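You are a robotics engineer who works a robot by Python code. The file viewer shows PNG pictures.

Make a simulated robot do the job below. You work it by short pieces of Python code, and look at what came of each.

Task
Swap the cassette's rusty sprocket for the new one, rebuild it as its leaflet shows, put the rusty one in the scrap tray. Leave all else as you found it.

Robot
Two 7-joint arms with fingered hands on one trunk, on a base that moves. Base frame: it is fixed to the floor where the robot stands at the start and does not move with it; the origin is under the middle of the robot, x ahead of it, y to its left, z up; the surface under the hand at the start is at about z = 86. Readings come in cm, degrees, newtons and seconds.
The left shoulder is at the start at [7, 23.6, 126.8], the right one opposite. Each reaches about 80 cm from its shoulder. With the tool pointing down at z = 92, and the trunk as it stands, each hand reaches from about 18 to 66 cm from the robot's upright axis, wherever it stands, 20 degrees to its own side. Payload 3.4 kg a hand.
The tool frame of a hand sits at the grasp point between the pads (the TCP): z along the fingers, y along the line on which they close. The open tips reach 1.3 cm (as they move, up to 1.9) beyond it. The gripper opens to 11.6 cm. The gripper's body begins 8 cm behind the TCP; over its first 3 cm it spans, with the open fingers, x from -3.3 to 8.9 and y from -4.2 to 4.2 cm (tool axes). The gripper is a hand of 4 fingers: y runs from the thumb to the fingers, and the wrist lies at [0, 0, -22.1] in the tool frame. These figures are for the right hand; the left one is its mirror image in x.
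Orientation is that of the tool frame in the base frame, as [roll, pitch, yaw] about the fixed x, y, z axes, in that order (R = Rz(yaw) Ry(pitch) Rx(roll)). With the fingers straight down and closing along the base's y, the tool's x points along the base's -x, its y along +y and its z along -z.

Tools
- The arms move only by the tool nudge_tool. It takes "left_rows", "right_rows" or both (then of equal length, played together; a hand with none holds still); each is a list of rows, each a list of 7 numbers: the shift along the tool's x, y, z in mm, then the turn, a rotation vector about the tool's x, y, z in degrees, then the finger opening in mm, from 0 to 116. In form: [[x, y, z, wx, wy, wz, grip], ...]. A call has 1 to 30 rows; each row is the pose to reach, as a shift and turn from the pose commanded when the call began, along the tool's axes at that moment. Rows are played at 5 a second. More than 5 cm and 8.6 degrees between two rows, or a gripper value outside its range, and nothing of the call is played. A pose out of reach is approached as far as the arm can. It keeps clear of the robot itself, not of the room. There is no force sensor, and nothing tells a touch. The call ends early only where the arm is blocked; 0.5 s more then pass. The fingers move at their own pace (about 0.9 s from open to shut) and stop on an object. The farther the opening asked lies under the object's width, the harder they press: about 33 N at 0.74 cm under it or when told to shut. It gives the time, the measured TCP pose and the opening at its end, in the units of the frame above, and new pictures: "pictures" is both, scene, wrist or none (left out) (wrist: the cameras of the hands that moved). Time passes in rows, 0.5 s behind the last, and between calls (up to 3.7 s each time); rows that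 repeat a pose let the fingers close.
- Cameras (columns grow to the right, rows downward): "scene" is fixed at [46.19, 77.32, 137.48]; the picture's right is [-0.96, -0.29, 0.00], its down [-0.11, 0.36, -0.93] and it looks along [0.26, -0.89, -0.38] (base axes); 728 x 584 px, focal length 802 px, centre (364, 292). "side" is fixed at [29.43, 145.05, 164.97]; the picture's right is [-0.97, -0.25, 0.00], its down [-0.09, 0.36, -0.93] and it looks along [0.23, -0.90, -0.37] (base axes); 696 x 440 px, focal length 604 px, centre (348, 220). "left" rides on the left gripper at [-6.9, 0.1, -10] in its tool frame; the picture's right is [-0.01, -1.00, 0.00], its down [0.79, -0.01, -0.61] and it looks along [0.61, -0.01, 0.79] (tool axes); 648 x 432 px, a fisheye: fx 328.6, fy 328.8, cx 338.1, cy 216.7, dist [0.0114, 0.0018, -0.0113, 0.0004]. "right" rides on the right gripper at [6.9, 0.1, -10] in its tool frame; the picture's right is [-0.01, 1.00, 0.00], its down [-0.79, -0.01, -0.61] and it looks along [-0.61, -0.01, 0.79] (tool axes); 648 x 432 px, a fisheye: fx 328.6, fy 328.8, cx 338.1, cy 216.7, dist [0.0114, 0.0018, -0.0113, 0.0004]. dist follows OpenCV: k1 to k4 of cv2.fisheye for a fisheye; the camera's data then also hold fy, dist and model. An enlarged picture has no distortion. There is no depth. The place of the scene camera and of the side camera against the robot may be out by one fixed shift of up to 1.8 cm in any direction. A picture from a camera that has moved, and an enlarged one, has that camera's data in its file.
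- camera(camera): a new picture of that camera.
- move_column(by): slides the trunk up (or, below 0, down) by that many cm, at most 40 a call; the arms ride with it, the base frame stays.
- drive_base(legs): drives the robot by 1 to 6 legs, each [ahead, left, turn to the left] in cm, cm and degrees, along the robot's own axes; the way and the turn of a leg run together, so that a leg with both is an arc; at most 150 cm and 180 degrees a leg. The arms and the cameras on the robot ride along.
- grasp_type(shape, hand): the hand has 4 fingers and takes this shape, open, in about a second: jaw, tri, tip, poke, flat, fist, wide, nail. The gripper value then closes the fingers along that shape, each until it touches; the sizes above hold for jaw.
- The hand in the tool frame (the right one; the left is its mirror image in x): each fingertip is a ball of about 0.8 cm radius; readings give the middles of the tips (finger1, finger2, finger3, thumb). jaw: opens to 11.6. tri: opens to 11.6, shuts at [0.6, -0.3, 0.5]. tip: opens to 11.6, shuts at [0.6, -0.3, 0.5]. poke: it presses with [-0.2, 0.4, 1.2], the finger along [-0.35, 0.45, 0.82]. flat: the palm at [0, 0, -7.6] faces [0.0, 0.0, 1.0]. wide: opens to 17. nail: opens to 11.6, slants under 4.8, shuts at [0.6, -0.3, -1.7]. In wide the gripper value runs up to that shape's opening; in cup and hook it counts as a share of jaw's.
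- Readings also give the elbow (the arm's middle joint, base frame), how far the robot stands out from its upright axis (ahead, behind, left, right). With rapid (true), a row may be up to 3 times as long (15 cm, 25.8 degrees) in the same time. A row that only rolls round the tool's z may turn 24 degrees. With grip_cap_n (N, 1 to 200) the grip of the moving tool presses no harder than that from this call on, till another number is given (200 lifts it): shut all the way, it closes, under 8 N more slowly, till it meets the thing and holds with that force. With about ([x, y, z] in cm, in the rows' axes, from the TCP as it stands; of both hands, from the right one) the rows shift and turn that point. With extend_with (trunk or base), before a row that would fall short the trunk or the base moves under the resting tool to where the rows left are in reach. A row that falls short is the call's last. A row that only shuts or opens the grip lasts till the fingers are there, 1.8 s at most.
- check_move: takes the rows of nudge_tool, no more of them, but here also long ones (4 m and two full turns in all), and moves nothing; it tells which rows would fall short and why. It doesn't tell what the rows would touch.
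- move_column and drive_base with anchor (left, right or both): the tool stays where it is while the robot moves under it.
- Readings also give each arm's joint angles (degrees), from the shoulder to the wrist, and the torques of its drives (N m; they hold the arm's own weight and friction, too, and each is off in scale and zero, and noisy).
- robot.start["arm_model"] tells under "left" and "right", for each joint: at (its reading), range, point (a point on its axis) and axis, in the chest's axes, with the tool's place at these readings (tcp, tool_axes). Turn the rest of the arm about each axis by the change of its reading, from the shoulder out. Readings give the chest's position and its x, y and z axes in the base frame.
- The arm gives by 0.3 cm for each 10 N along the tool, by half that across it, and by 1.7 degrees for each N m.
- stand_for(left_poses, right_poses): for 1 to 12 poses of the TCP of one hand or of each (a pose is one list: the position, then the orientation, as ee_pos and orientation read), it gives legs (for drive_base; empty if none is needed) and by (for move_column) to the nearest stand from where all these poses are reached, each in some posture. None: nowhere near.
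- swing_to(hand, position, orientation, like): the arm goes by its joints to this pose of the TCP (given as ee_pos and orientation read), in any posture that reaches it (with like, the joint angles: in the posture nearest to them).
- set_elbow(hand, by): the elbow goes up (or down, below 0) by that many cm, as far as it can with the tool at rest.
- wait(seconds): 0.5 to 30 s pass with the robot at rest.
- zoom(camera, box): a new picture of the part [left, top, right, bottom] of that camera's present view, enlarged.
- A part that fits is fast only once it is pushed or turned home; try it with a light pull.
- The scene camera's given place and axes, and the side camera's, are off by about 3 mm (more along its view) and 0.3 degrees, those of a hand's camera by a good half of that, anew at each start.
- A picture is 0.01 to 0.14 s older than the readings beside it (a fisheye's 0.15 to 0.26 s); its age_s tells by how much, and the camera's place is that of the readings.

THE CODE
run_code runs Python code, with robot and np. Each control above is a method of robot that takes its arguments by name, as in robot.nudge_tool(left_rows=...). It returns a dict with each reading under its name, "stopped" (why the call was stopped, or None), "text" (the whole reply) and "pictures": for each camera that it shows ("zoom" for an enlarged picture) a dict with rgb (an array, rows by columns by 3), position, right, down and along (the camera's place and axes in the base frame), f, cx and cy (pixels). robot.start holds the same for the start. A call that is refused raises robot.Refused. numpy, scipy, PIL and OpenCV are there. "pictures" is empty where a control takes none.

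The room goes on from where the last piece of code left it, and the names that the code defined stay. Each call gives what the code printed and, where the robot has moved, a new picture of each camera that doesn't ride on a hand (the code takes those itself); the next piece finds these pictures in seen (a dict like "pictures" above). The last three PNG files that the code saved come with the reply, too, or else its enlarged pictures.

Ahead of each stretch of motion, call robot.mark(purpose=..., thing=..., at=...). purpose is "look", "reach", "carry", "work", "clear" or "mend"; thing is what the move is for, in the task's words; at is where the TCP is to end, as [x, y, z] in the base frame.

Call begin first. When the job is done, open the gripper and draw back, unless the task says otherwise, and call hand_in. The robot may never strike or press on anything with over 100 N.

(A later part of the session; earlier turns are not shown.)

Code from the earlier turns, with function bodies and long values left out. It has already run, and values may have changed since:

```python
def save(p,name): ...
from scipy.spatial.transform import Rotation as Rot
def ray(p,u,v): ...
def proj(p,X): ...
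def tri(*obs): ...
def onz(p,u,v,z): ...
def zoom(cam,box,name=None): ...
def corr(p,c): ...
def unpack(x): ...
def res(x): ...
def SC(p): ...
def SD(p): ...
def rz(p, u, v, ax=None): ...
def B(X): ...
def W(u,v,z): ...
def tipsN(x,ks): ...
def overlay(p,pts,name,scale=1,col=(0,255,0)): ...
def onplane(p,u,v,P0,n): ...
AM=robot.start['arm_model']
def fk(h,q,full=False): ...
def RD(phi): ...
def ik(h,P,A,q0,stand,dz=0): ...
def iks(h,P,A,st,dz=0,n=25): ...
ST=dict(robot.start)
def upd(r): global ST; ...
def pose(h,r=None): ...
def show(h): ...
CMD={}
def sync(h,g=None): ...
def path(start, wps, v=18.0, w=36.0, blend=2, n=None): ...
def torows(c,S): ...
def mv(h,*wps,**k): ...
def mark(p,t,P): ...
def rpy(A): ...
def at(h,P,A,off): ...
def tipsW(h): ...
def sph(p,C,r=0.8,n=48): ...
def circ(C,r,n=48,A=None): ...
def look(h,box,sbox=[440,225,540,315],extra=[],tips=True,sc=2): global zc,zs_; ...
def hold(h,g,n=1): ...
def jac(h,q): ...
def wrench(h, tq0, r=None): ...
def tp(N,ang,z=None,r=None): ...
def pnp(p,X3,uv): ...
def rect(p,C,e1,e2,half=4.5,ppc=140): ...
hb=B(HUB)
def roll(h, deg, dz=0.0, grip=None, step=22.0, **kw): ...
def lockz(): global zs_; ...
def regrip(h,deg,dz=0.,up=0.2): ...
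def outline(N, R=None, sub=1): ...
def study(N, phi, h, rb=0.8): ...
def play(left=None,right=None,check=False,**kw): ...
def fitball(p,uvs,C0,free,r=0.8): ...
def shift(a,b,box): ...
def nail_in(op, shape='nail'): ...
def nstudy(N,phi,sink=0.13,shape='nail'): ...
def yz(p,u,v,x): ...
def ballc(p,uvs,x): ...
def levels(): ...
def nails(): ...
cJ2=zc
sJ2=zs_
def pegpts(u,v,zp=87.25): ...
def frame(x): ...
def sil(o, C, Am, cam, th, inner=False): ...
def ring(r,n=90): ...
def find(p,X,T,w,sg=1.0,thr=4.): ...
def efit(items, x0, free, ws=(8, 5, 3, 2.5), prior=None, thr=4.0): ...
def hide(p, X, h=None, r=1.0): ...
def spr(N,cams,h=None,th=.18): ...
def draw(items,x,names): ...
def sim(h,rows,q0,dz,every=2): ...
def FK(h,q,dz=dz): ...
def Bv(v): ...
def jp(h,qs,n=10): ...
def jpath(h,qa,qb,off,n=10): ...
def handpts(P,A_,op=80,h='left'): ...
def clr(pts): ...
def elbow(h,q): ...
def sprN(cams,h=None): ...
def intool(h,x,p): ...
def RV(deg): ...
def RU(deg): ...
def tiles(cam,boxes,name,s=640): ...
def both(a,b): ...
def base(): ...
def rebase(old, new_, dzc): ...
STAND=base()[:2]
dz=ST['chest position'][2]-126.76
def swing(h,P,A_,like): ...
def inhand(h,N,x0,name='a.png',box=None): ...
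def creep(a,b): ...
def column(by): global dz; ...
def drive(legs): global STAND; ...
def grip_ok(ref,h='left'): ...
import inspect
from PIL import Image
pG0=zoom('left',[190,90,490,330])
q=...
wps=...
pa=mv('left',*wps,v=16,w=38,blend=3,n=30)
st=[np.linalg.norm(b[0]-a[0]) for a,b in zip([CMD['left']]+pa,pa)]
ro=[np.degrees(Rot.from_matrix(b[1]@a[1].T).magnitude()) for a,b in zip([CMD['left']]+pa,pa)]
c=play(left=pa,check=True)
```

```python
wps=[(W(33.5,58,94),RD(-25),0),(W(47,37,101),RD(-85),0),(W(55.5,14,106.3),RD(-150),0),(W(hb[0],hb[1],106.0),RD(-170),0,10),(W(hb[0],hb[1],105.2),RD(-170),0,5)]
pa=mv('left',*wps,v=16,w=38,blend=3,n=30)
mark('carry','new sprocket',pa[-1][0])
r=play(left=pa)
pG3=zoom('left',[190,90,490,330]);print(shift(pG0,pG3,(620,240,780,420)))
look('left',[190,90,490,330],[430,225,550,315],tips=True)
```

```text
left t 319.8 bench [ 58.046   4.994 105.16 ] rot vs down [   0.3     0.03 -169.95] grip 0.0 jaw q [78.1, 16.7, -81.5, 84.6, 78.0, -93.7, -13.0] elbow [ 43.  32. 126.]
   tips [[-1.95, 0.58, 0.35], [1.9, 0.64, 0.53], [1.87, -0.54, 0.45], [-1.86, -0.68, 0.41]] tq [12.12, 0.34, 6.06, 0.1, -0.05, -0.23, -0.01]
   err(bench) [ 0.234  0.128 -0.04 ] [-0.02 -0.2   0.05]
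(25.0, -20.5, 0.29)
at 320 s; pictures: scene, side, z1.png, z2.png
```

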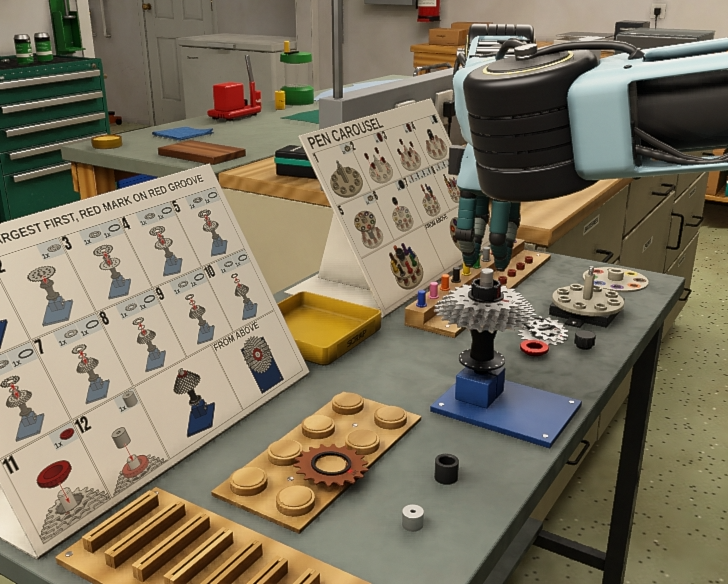

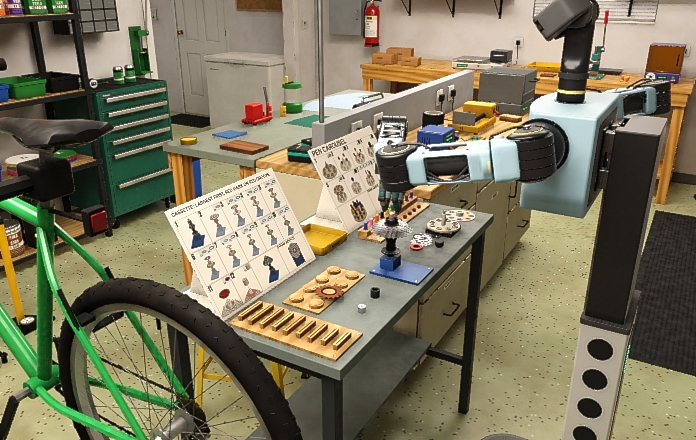

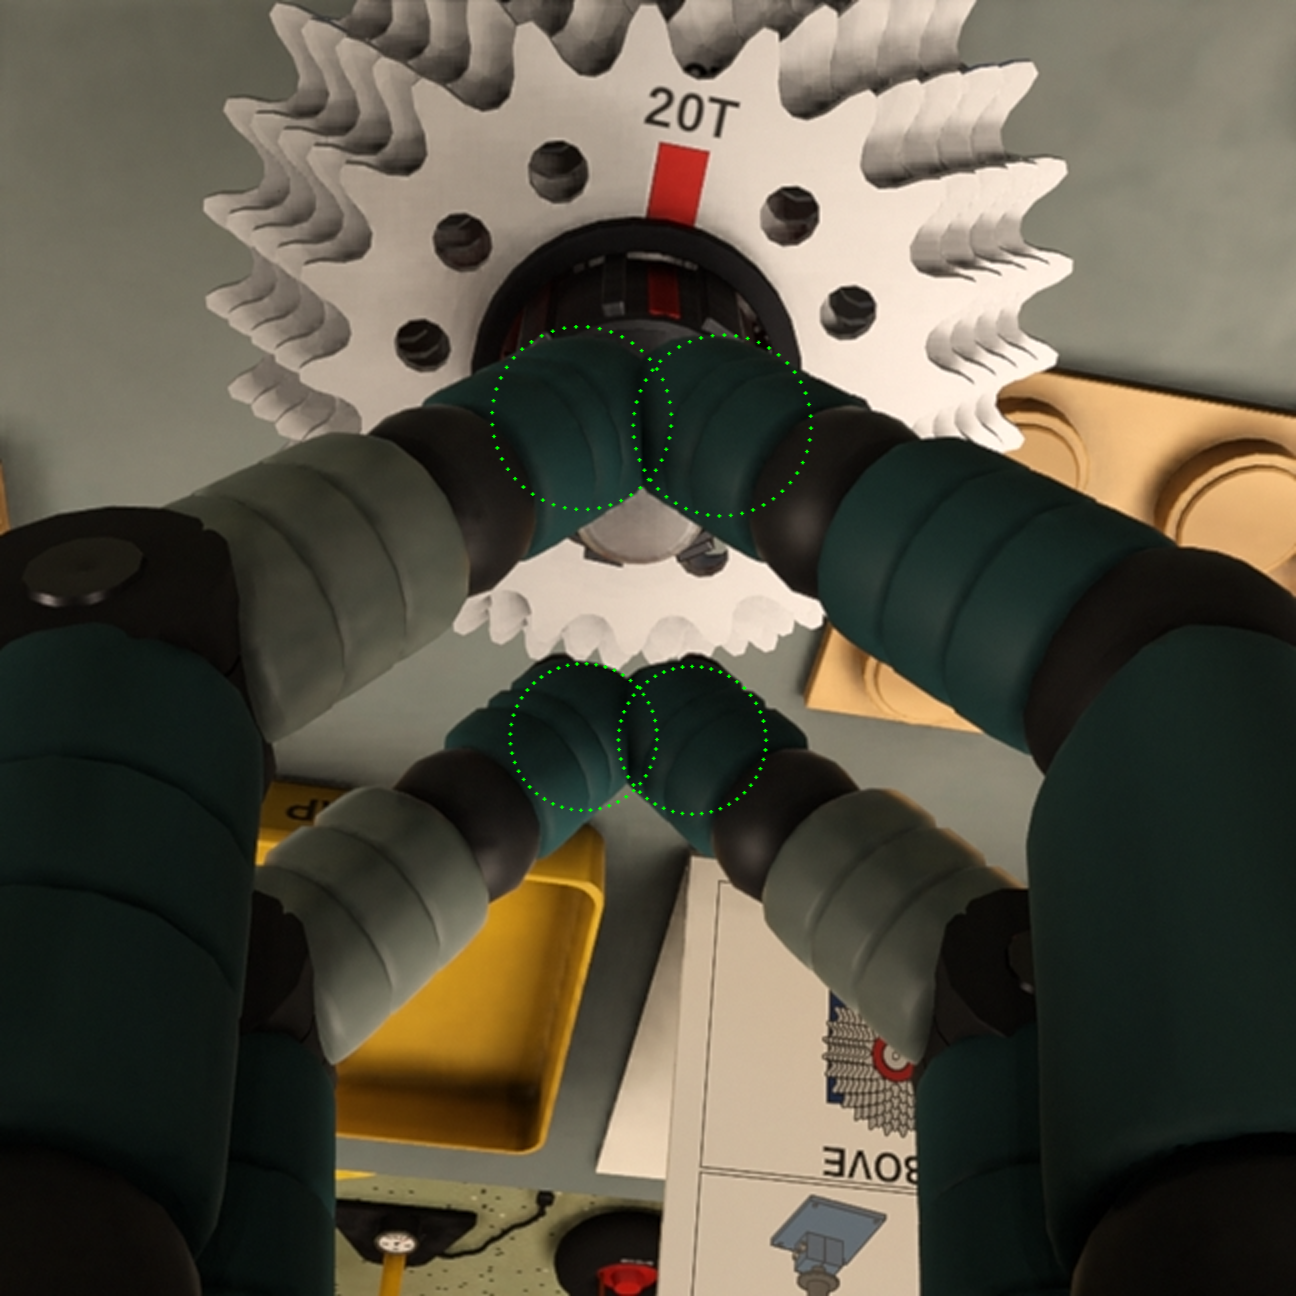

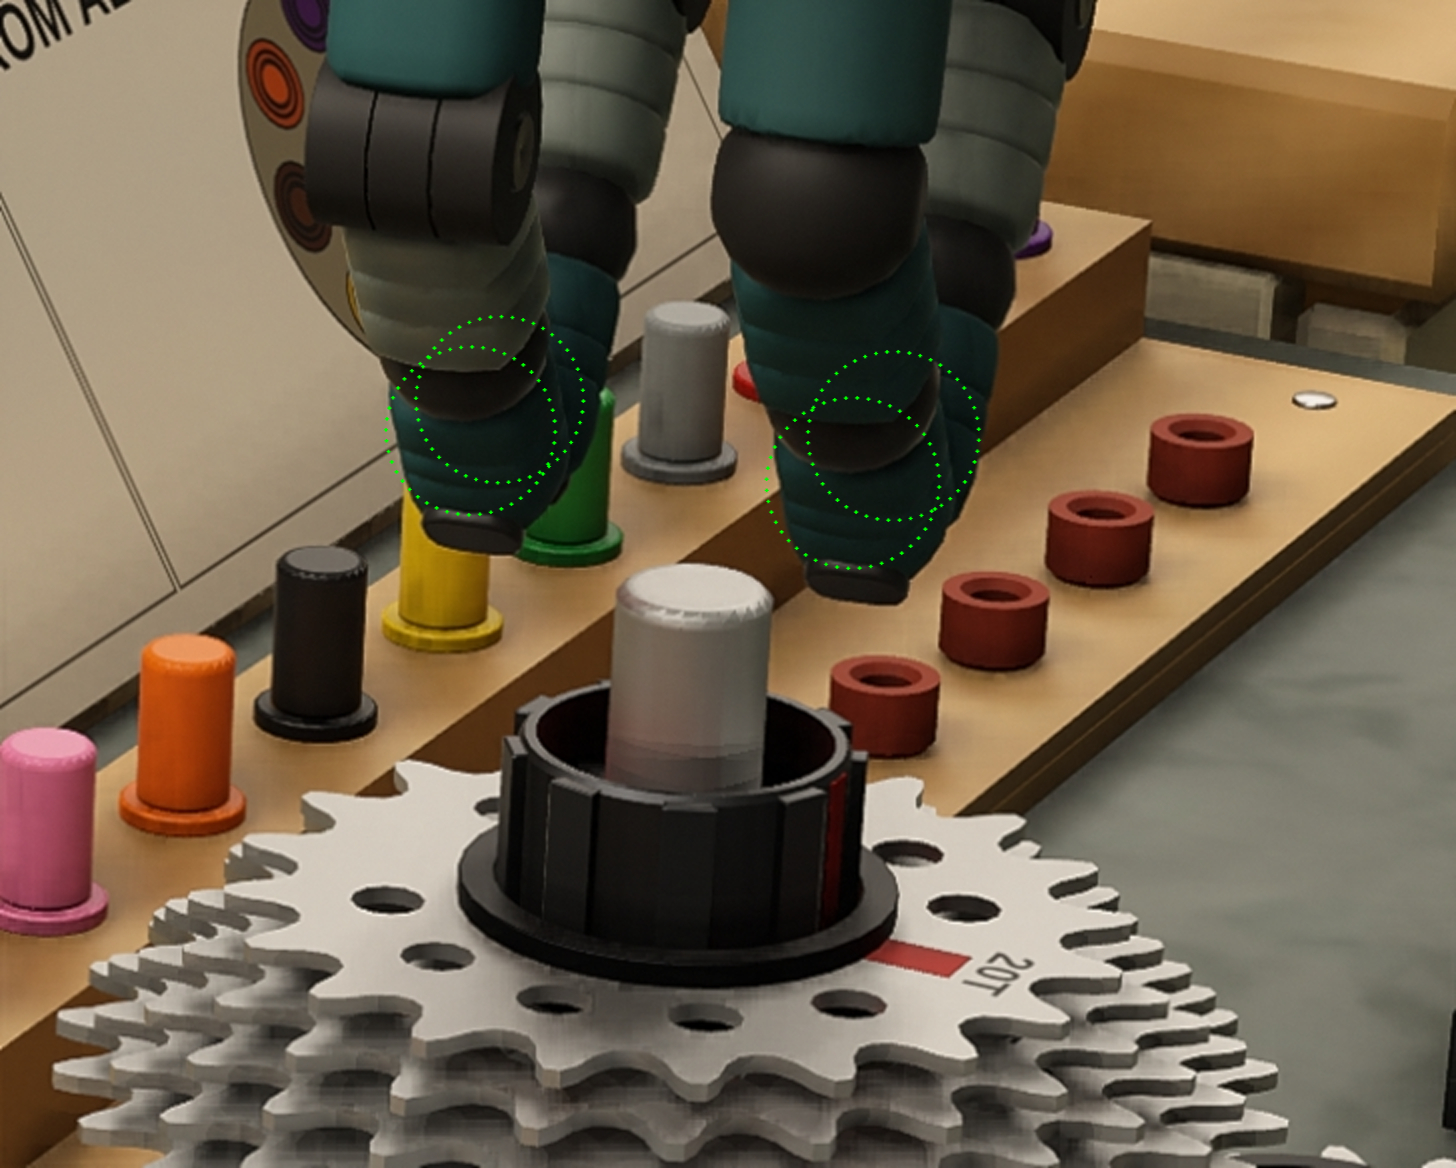

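```python
print(r['text'])
def big(c,name,box=None):
    p=robot.camera(camera=c)['pictures'][c] if box is None else zoom(c,box)
    im=Image.fromarray(np.array(p['rgb']).astype(np.uint8));im.resize((im.size[0]*2,im.size[1]*2),Image.LANCZOS).save(name);return p
pL=big('left','v_left.png');pR=big('right','v_right.png');pS=big('side','v_side.png',[200,200,696,440])
```

```text
t: 319.8
left_ee_pos: [57.26, -10.75, 105.16]
left_orientation: [180.0, -0.2, -5.5]
left_grip_width: 0.0
left_shape: jaw
left_fingertips: [[-1.95, 0.58, 0.35], [1.9, 0.64, 0.53], [1.87, -0.54, 0.45], [-1.86, -0.68, 0.41]]
left_joint angles: [78.1, 16.7, -81.5, 84.6, 78.0, -93.7, -13.0]
left_joint torques: [12.12, 0.34, 6.06, 0.1, -0.05, -0.23, -0.01]
left_elbow: [50.19, 19.39, 126.0]
right_ee_pos: [16.26, -55.08, 104.97]
right_orientation: [179.8, 0.0, 39.0]
right_grip_width: 5.98
right_shape: nail
right_fingertips: [[1.9, 3.84, -0.71], [-1.89, 3.78, -0.61], [-1.85, -3.79, -0.7], [1.87, -3.81, -0.52]]
right_joint angles: [82.0, 130.6, -93.8, 125.5, -91.6, 78.6, -150.1]
right_joint torques: [-1.24, 1.25, 6.21, -0.25, 0.04, 0.03, -0.01]
right_elbow: [-10.89, -41.45, 133.07]
left joints allow a turn about the tool's z of: [160.0, -190.0]
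trunk travel left (down, up): [-81.6, 12.4]
robot x, y, heading: [10.08, 0.62, -16.0]
stands out: [53.0, 26.3, 35.1, 58.6]
chest position: [10.26, 0.45, 131.08]
chest axes: [[0.9619, -0.2734, -0.0017], [0.2734, 0.9619, 0.0015], [0.0012, -0.0019, 1.0]]
at 320 s; pictures: v_left.png, v_right.png, v_side.png
```

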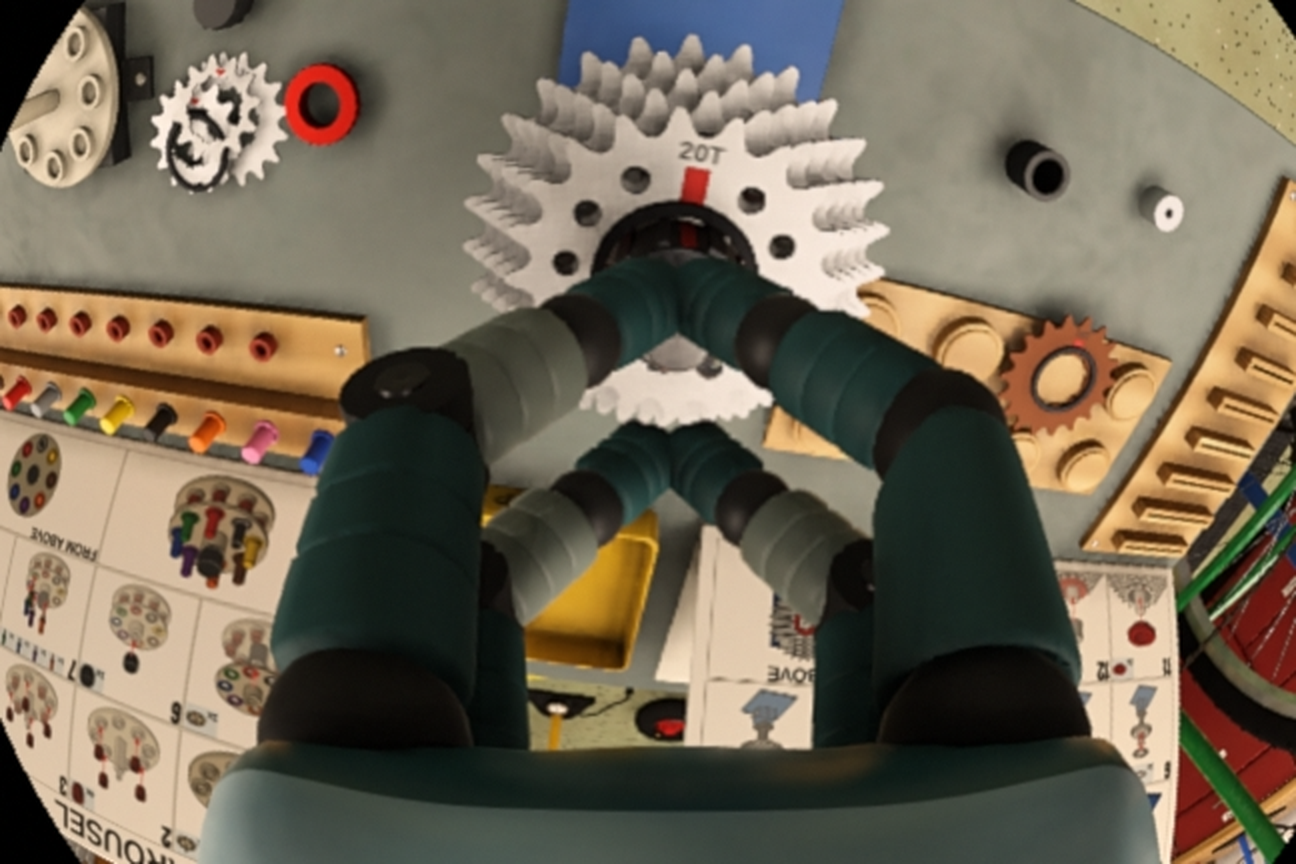

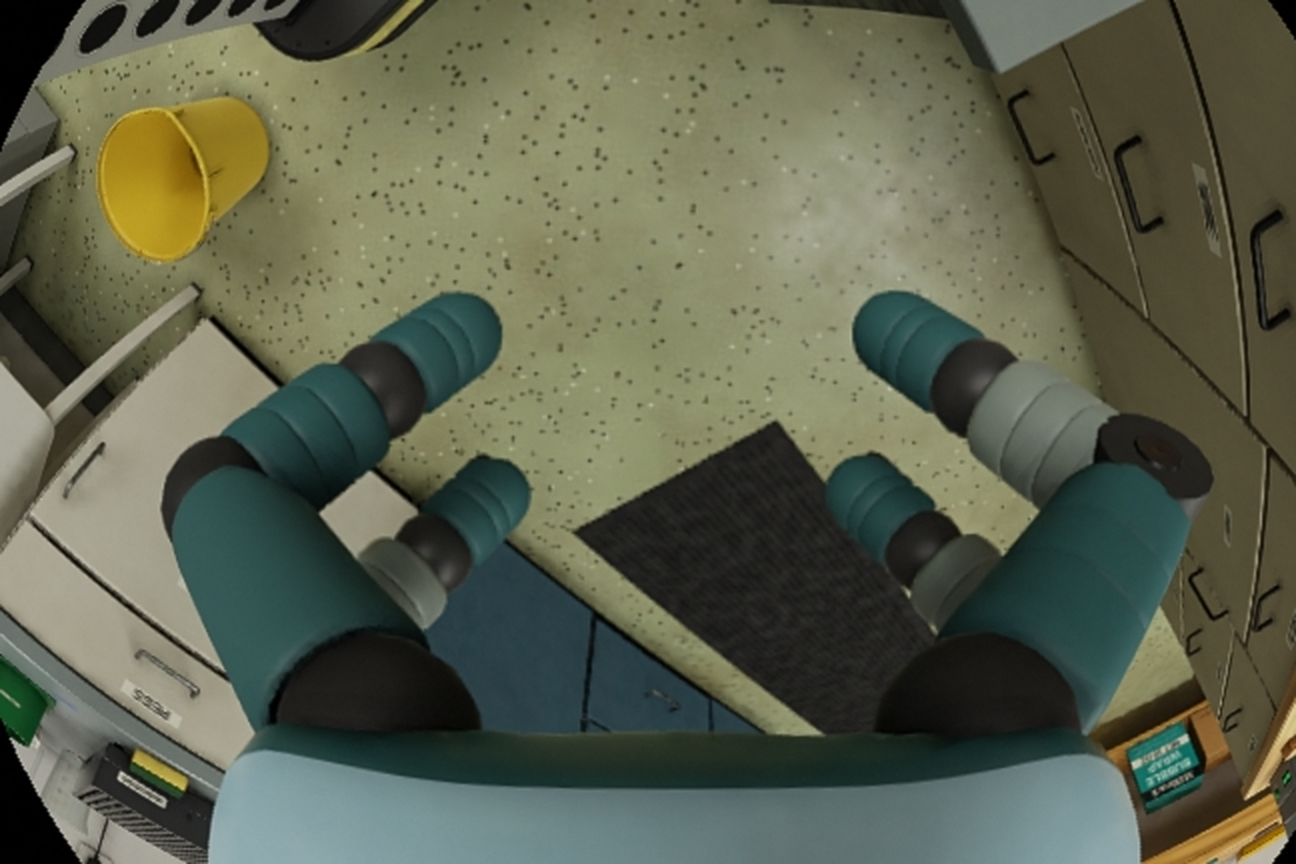

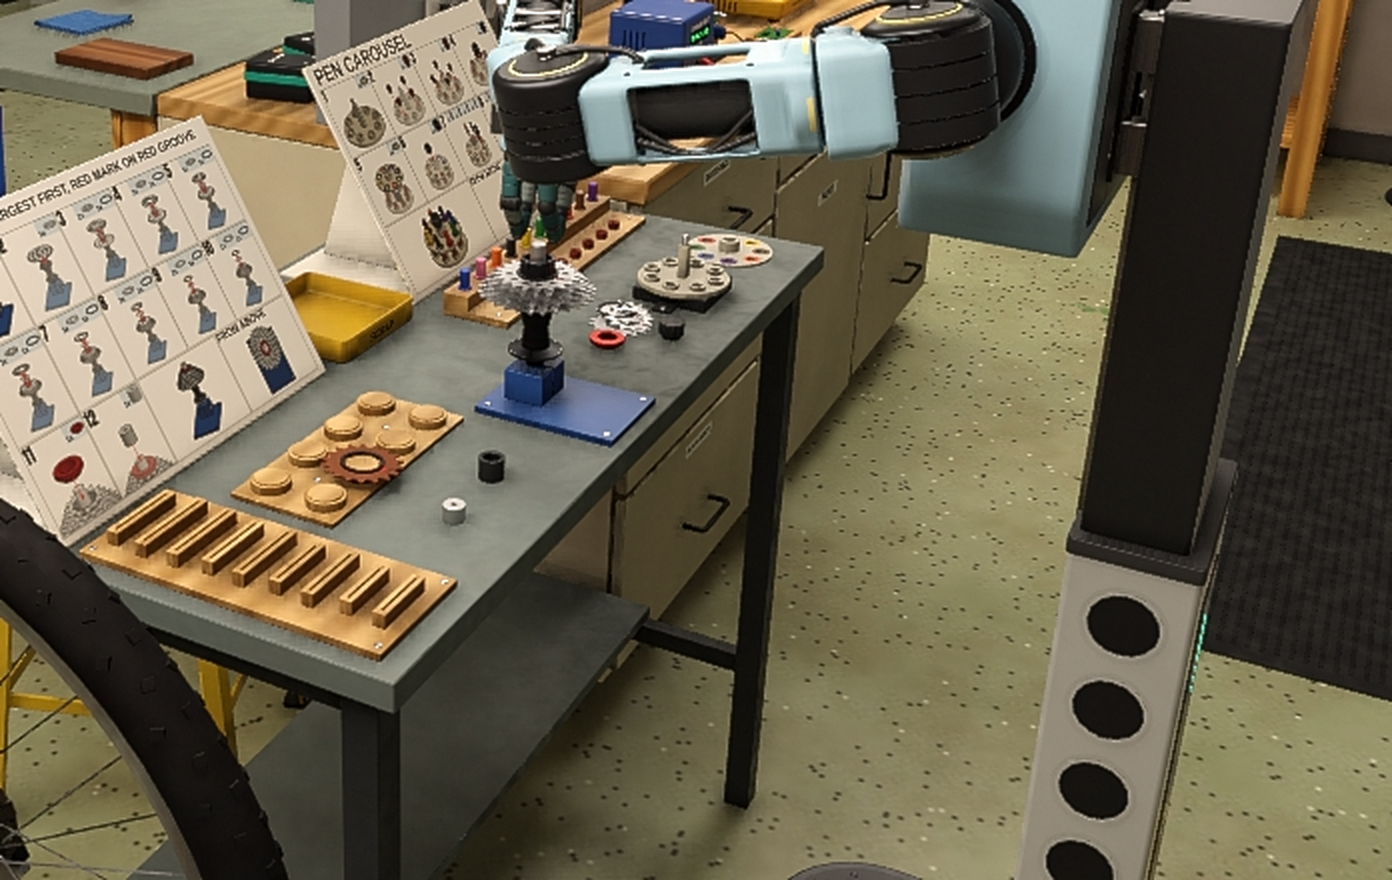

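```python
pa=mv('left',(W(54,9,108),RD(-155),30),(W(38,30,106),RD(-90),116),v=18,w=38,blend=2)
c=play(left=pa,check=True);print(len(pa),c)
if c.startswith('every'):
    mark('mend','new sprocket',pa[-1][0]);t0=ST['t']
    r=play(left=pa);print(ST['t']-t0)
    pL=big('left','v_left.png')
```

```text
12 left hand would fall short: row 11, 12 (row 11: joint 4 at its end (1 is at the shoulder); short by 1.7 cm and 4.0 degrees; the last pose is in reach with the trunk moved by 10.0 cm; with extend_with the robot looks for a place from which the rows are in reach)
left fingertips at the last pose, as now bent (base frame): [[44.8, 16.7, 105.6], [45.9, 20.4, 105.5], [44.9, 20.7, 105.5], [43.7, 17.0, 105.6]]
at 320 s; pictures: scene, side
```

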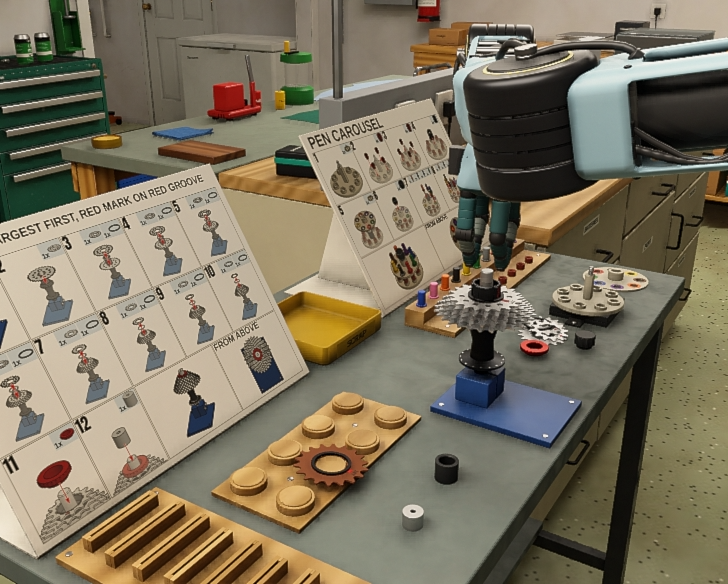

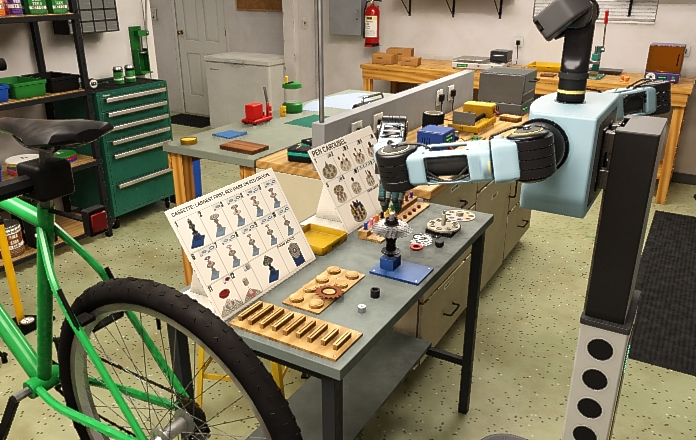

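```python
pa=mv('left',(W(55,10,107.5),RD(-155),30),(W(46,32,104),RD(-112),90),(W(37,45,100),RD(-90),116),v=18,w=38,blend=2)
c=play(left=pa,check=True);print(len(pa),c)
if c.startswith('every'):
    mark('mend','new sprocket',pa[-1][0]);t0=ST['t']
    r=play(left=pa);print(ST['t']-t0)
    pL=big('left','v_left.png')
```

```text
15 every row is in reach
left fingertips at the last pose, as now bent (base frame): [[47.8, 31.5, 99.6], [48.9, 35.1, 99.5], [47.9, 35.4, 99.5], [46.8, 31.8, 99.6]]
left t 324.0 bench [37.089 45.093 99.99 ] rot vs down [ -0.08   0.08 -89.75] grip 11.59 jaw q [58.3, 111.8, -82.4, 132.8, 83.1, -66.3, 23.7] elbow [ 11.  53. 135.]
   tips [[-1.91, 6.6, 0.52], [1.92, 6.57, 0.52], [1.91, -6.6, 0.5], [-1.88, -6.61, 0.42]] tq [1.35, 4.93, 4.42, -1.23, -0.13, -0.14, 0.04]
   err(bench) [ 0.089  0.093 -0.01 ] [0.03 0.1  0.25]
4.199999999999989
at 324 s; pictures: scene, side, v_left.png
```

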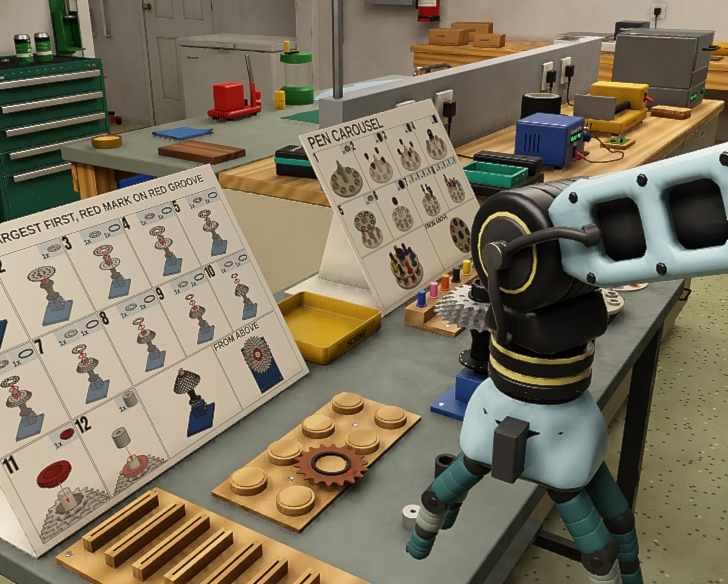

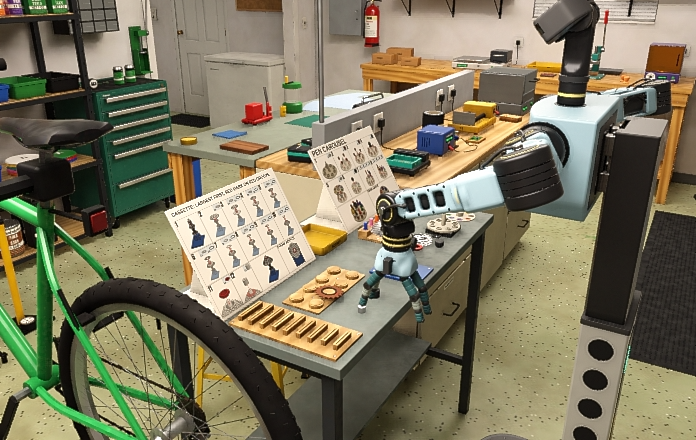

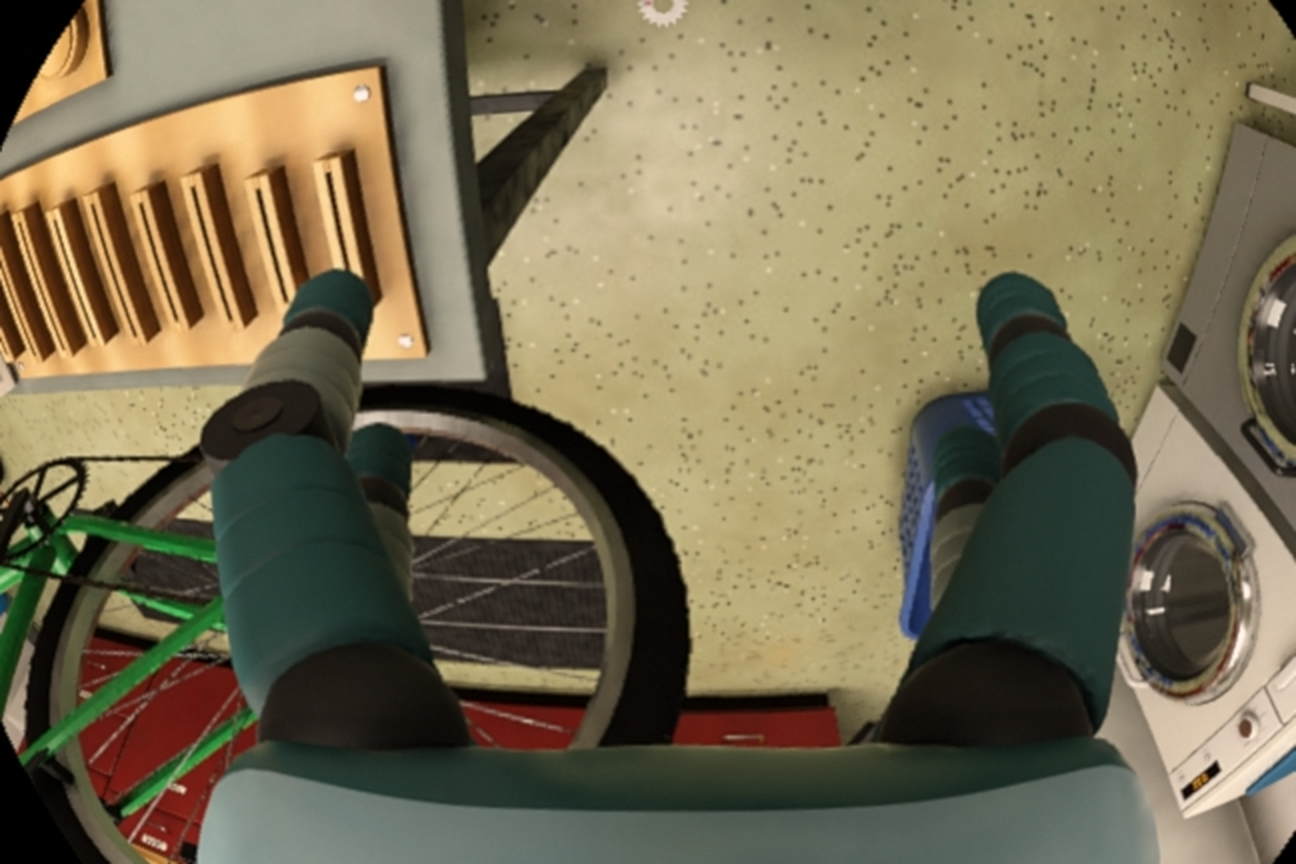

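```python
p=zoom('left',[302,0,362,40],'z1.png')
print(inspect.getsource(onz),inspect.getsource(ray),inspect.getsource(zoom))
print(B(onz(pL,(331.5,2),0.18)) if True else '')
print(B(onz(pL,(298,35),0.)))
```

```text
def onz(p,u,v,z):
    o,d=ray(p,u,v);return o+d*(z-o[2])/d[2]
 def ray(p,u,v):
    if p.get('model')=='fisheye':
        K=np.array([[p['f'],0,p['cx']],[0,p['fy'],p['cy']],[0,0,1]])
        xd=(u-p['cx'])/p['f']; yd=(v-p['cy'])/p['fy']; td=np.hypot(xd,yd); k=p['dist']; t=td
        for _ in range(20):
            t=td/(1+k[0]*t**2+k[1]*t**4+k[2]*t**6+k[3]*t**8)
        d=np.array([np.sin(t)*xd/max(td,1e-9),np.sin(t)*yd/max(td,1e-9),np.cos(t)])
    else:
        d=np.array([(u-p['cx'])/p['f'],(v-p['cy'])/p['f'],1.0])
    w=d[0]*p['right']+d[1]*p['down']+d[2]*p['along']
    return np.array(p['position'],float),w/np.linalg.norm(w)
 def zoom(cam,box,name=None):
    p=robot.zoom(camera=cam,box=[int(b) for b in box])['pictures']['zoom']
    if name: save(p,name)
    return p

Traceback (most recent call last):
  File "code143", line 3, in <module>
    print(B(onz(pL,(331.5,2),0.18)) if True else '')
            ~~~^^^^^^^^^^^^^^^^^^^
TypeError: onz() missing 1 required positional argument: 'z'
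at 324 s; pictures: z1.png
```

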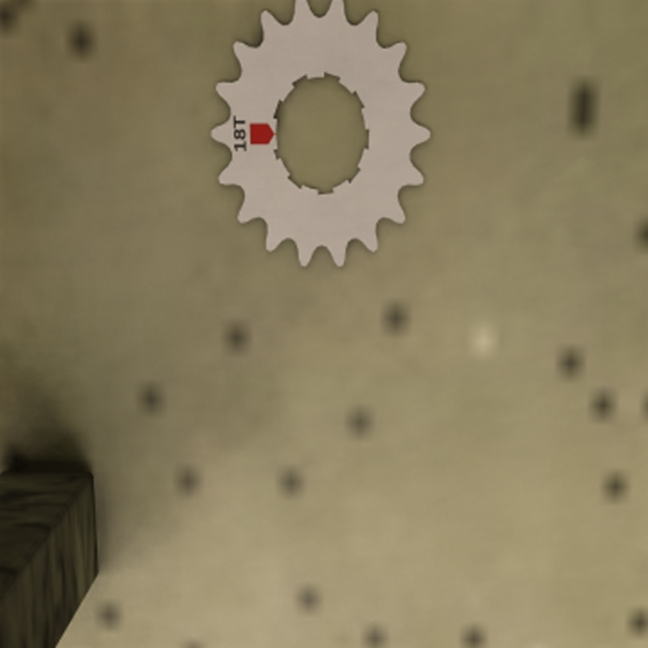

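```python
print(B(onz(pL,331.5,2,0.18)),B(onz(p,321,133,0.18)),'leg',B(onz(p,93,472,0.)))
x18,q=efit(spr(18,[p]),list(B(onz(p,321,133,0.18)))+[180,0,0],[0,1,3],ws=(10,6,4,3));print(x18,q)
s1=zoom('scene',[398,524,446,572],'z1.png')
s2=zoom('left',[140,110,220,190],'z2.png')
s3=zoom('side',[345,290,385,330],'z3.png')
```

```text
[39.128 38.593  0.18 ] [39.1   38.444  0.18 ] leg [47.97  49.003  0.   ]
[ 39.122  38.483   0.18  180.539   0.      0.   ] (344, 1.0, 0.25)
at 324 s; pictures: z1.png, z2.png, z3.png
```

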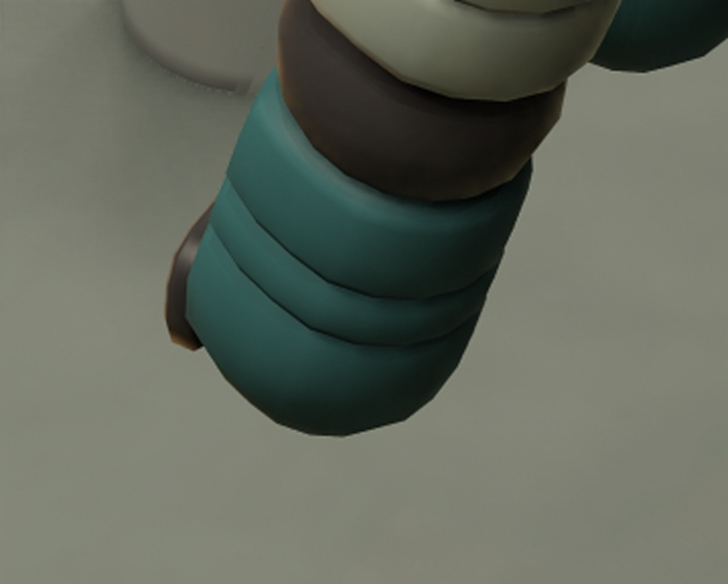

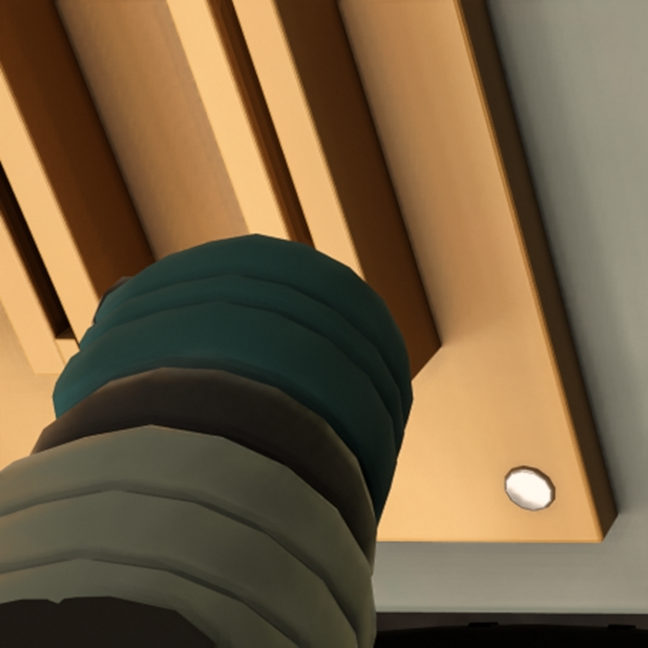

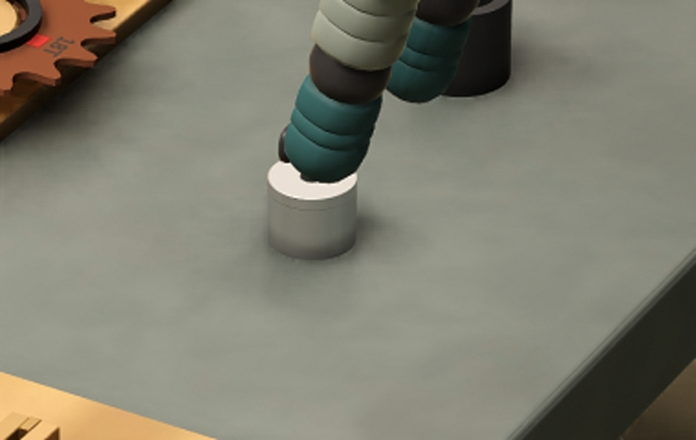

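```python
def up(p,name,k=2):
    im=Image.fromarray(np.array(p['rgb']).astype(np.uint8));im.resize((im.size[0]*k,im.size[1]*k),Image.LANCZOS).save(name)
up(sJ2,'z1.png');up(cJ2,'z2.png');up(pG0,'z3.png')
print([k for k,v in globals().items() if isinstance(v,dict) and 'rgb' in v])
```

```text
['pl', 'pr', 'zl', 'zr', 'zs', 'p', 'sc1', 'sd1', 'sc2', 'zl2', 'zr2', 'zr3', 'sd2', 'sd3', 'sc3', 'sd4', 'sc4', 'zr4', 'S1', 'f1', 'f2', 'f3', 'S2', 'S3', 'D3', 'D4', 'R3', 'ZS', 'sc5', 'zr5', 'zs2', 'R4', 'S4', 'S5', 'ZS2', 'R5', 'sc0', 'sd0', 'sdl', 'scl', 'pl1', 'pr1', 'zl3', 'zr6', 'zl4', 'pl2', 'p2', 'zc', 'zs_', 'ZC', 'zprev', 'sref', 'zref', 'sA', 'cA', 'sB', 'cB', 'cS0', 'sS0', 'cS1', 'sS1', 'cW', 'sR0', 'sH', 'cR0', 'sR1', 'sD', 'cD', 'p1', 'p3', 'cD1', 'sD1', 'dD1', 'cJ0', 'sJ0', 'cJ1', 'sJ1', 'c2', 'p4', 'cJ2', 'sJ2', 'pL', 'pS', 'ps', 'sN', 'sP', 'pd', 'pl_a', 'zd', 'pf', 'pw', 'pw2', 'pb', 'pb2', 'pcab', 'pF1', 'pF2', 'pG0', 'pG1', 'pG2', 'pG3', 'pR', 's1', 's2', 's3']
at 324 s; pictures: z1.png, z2.png, z3.png
```

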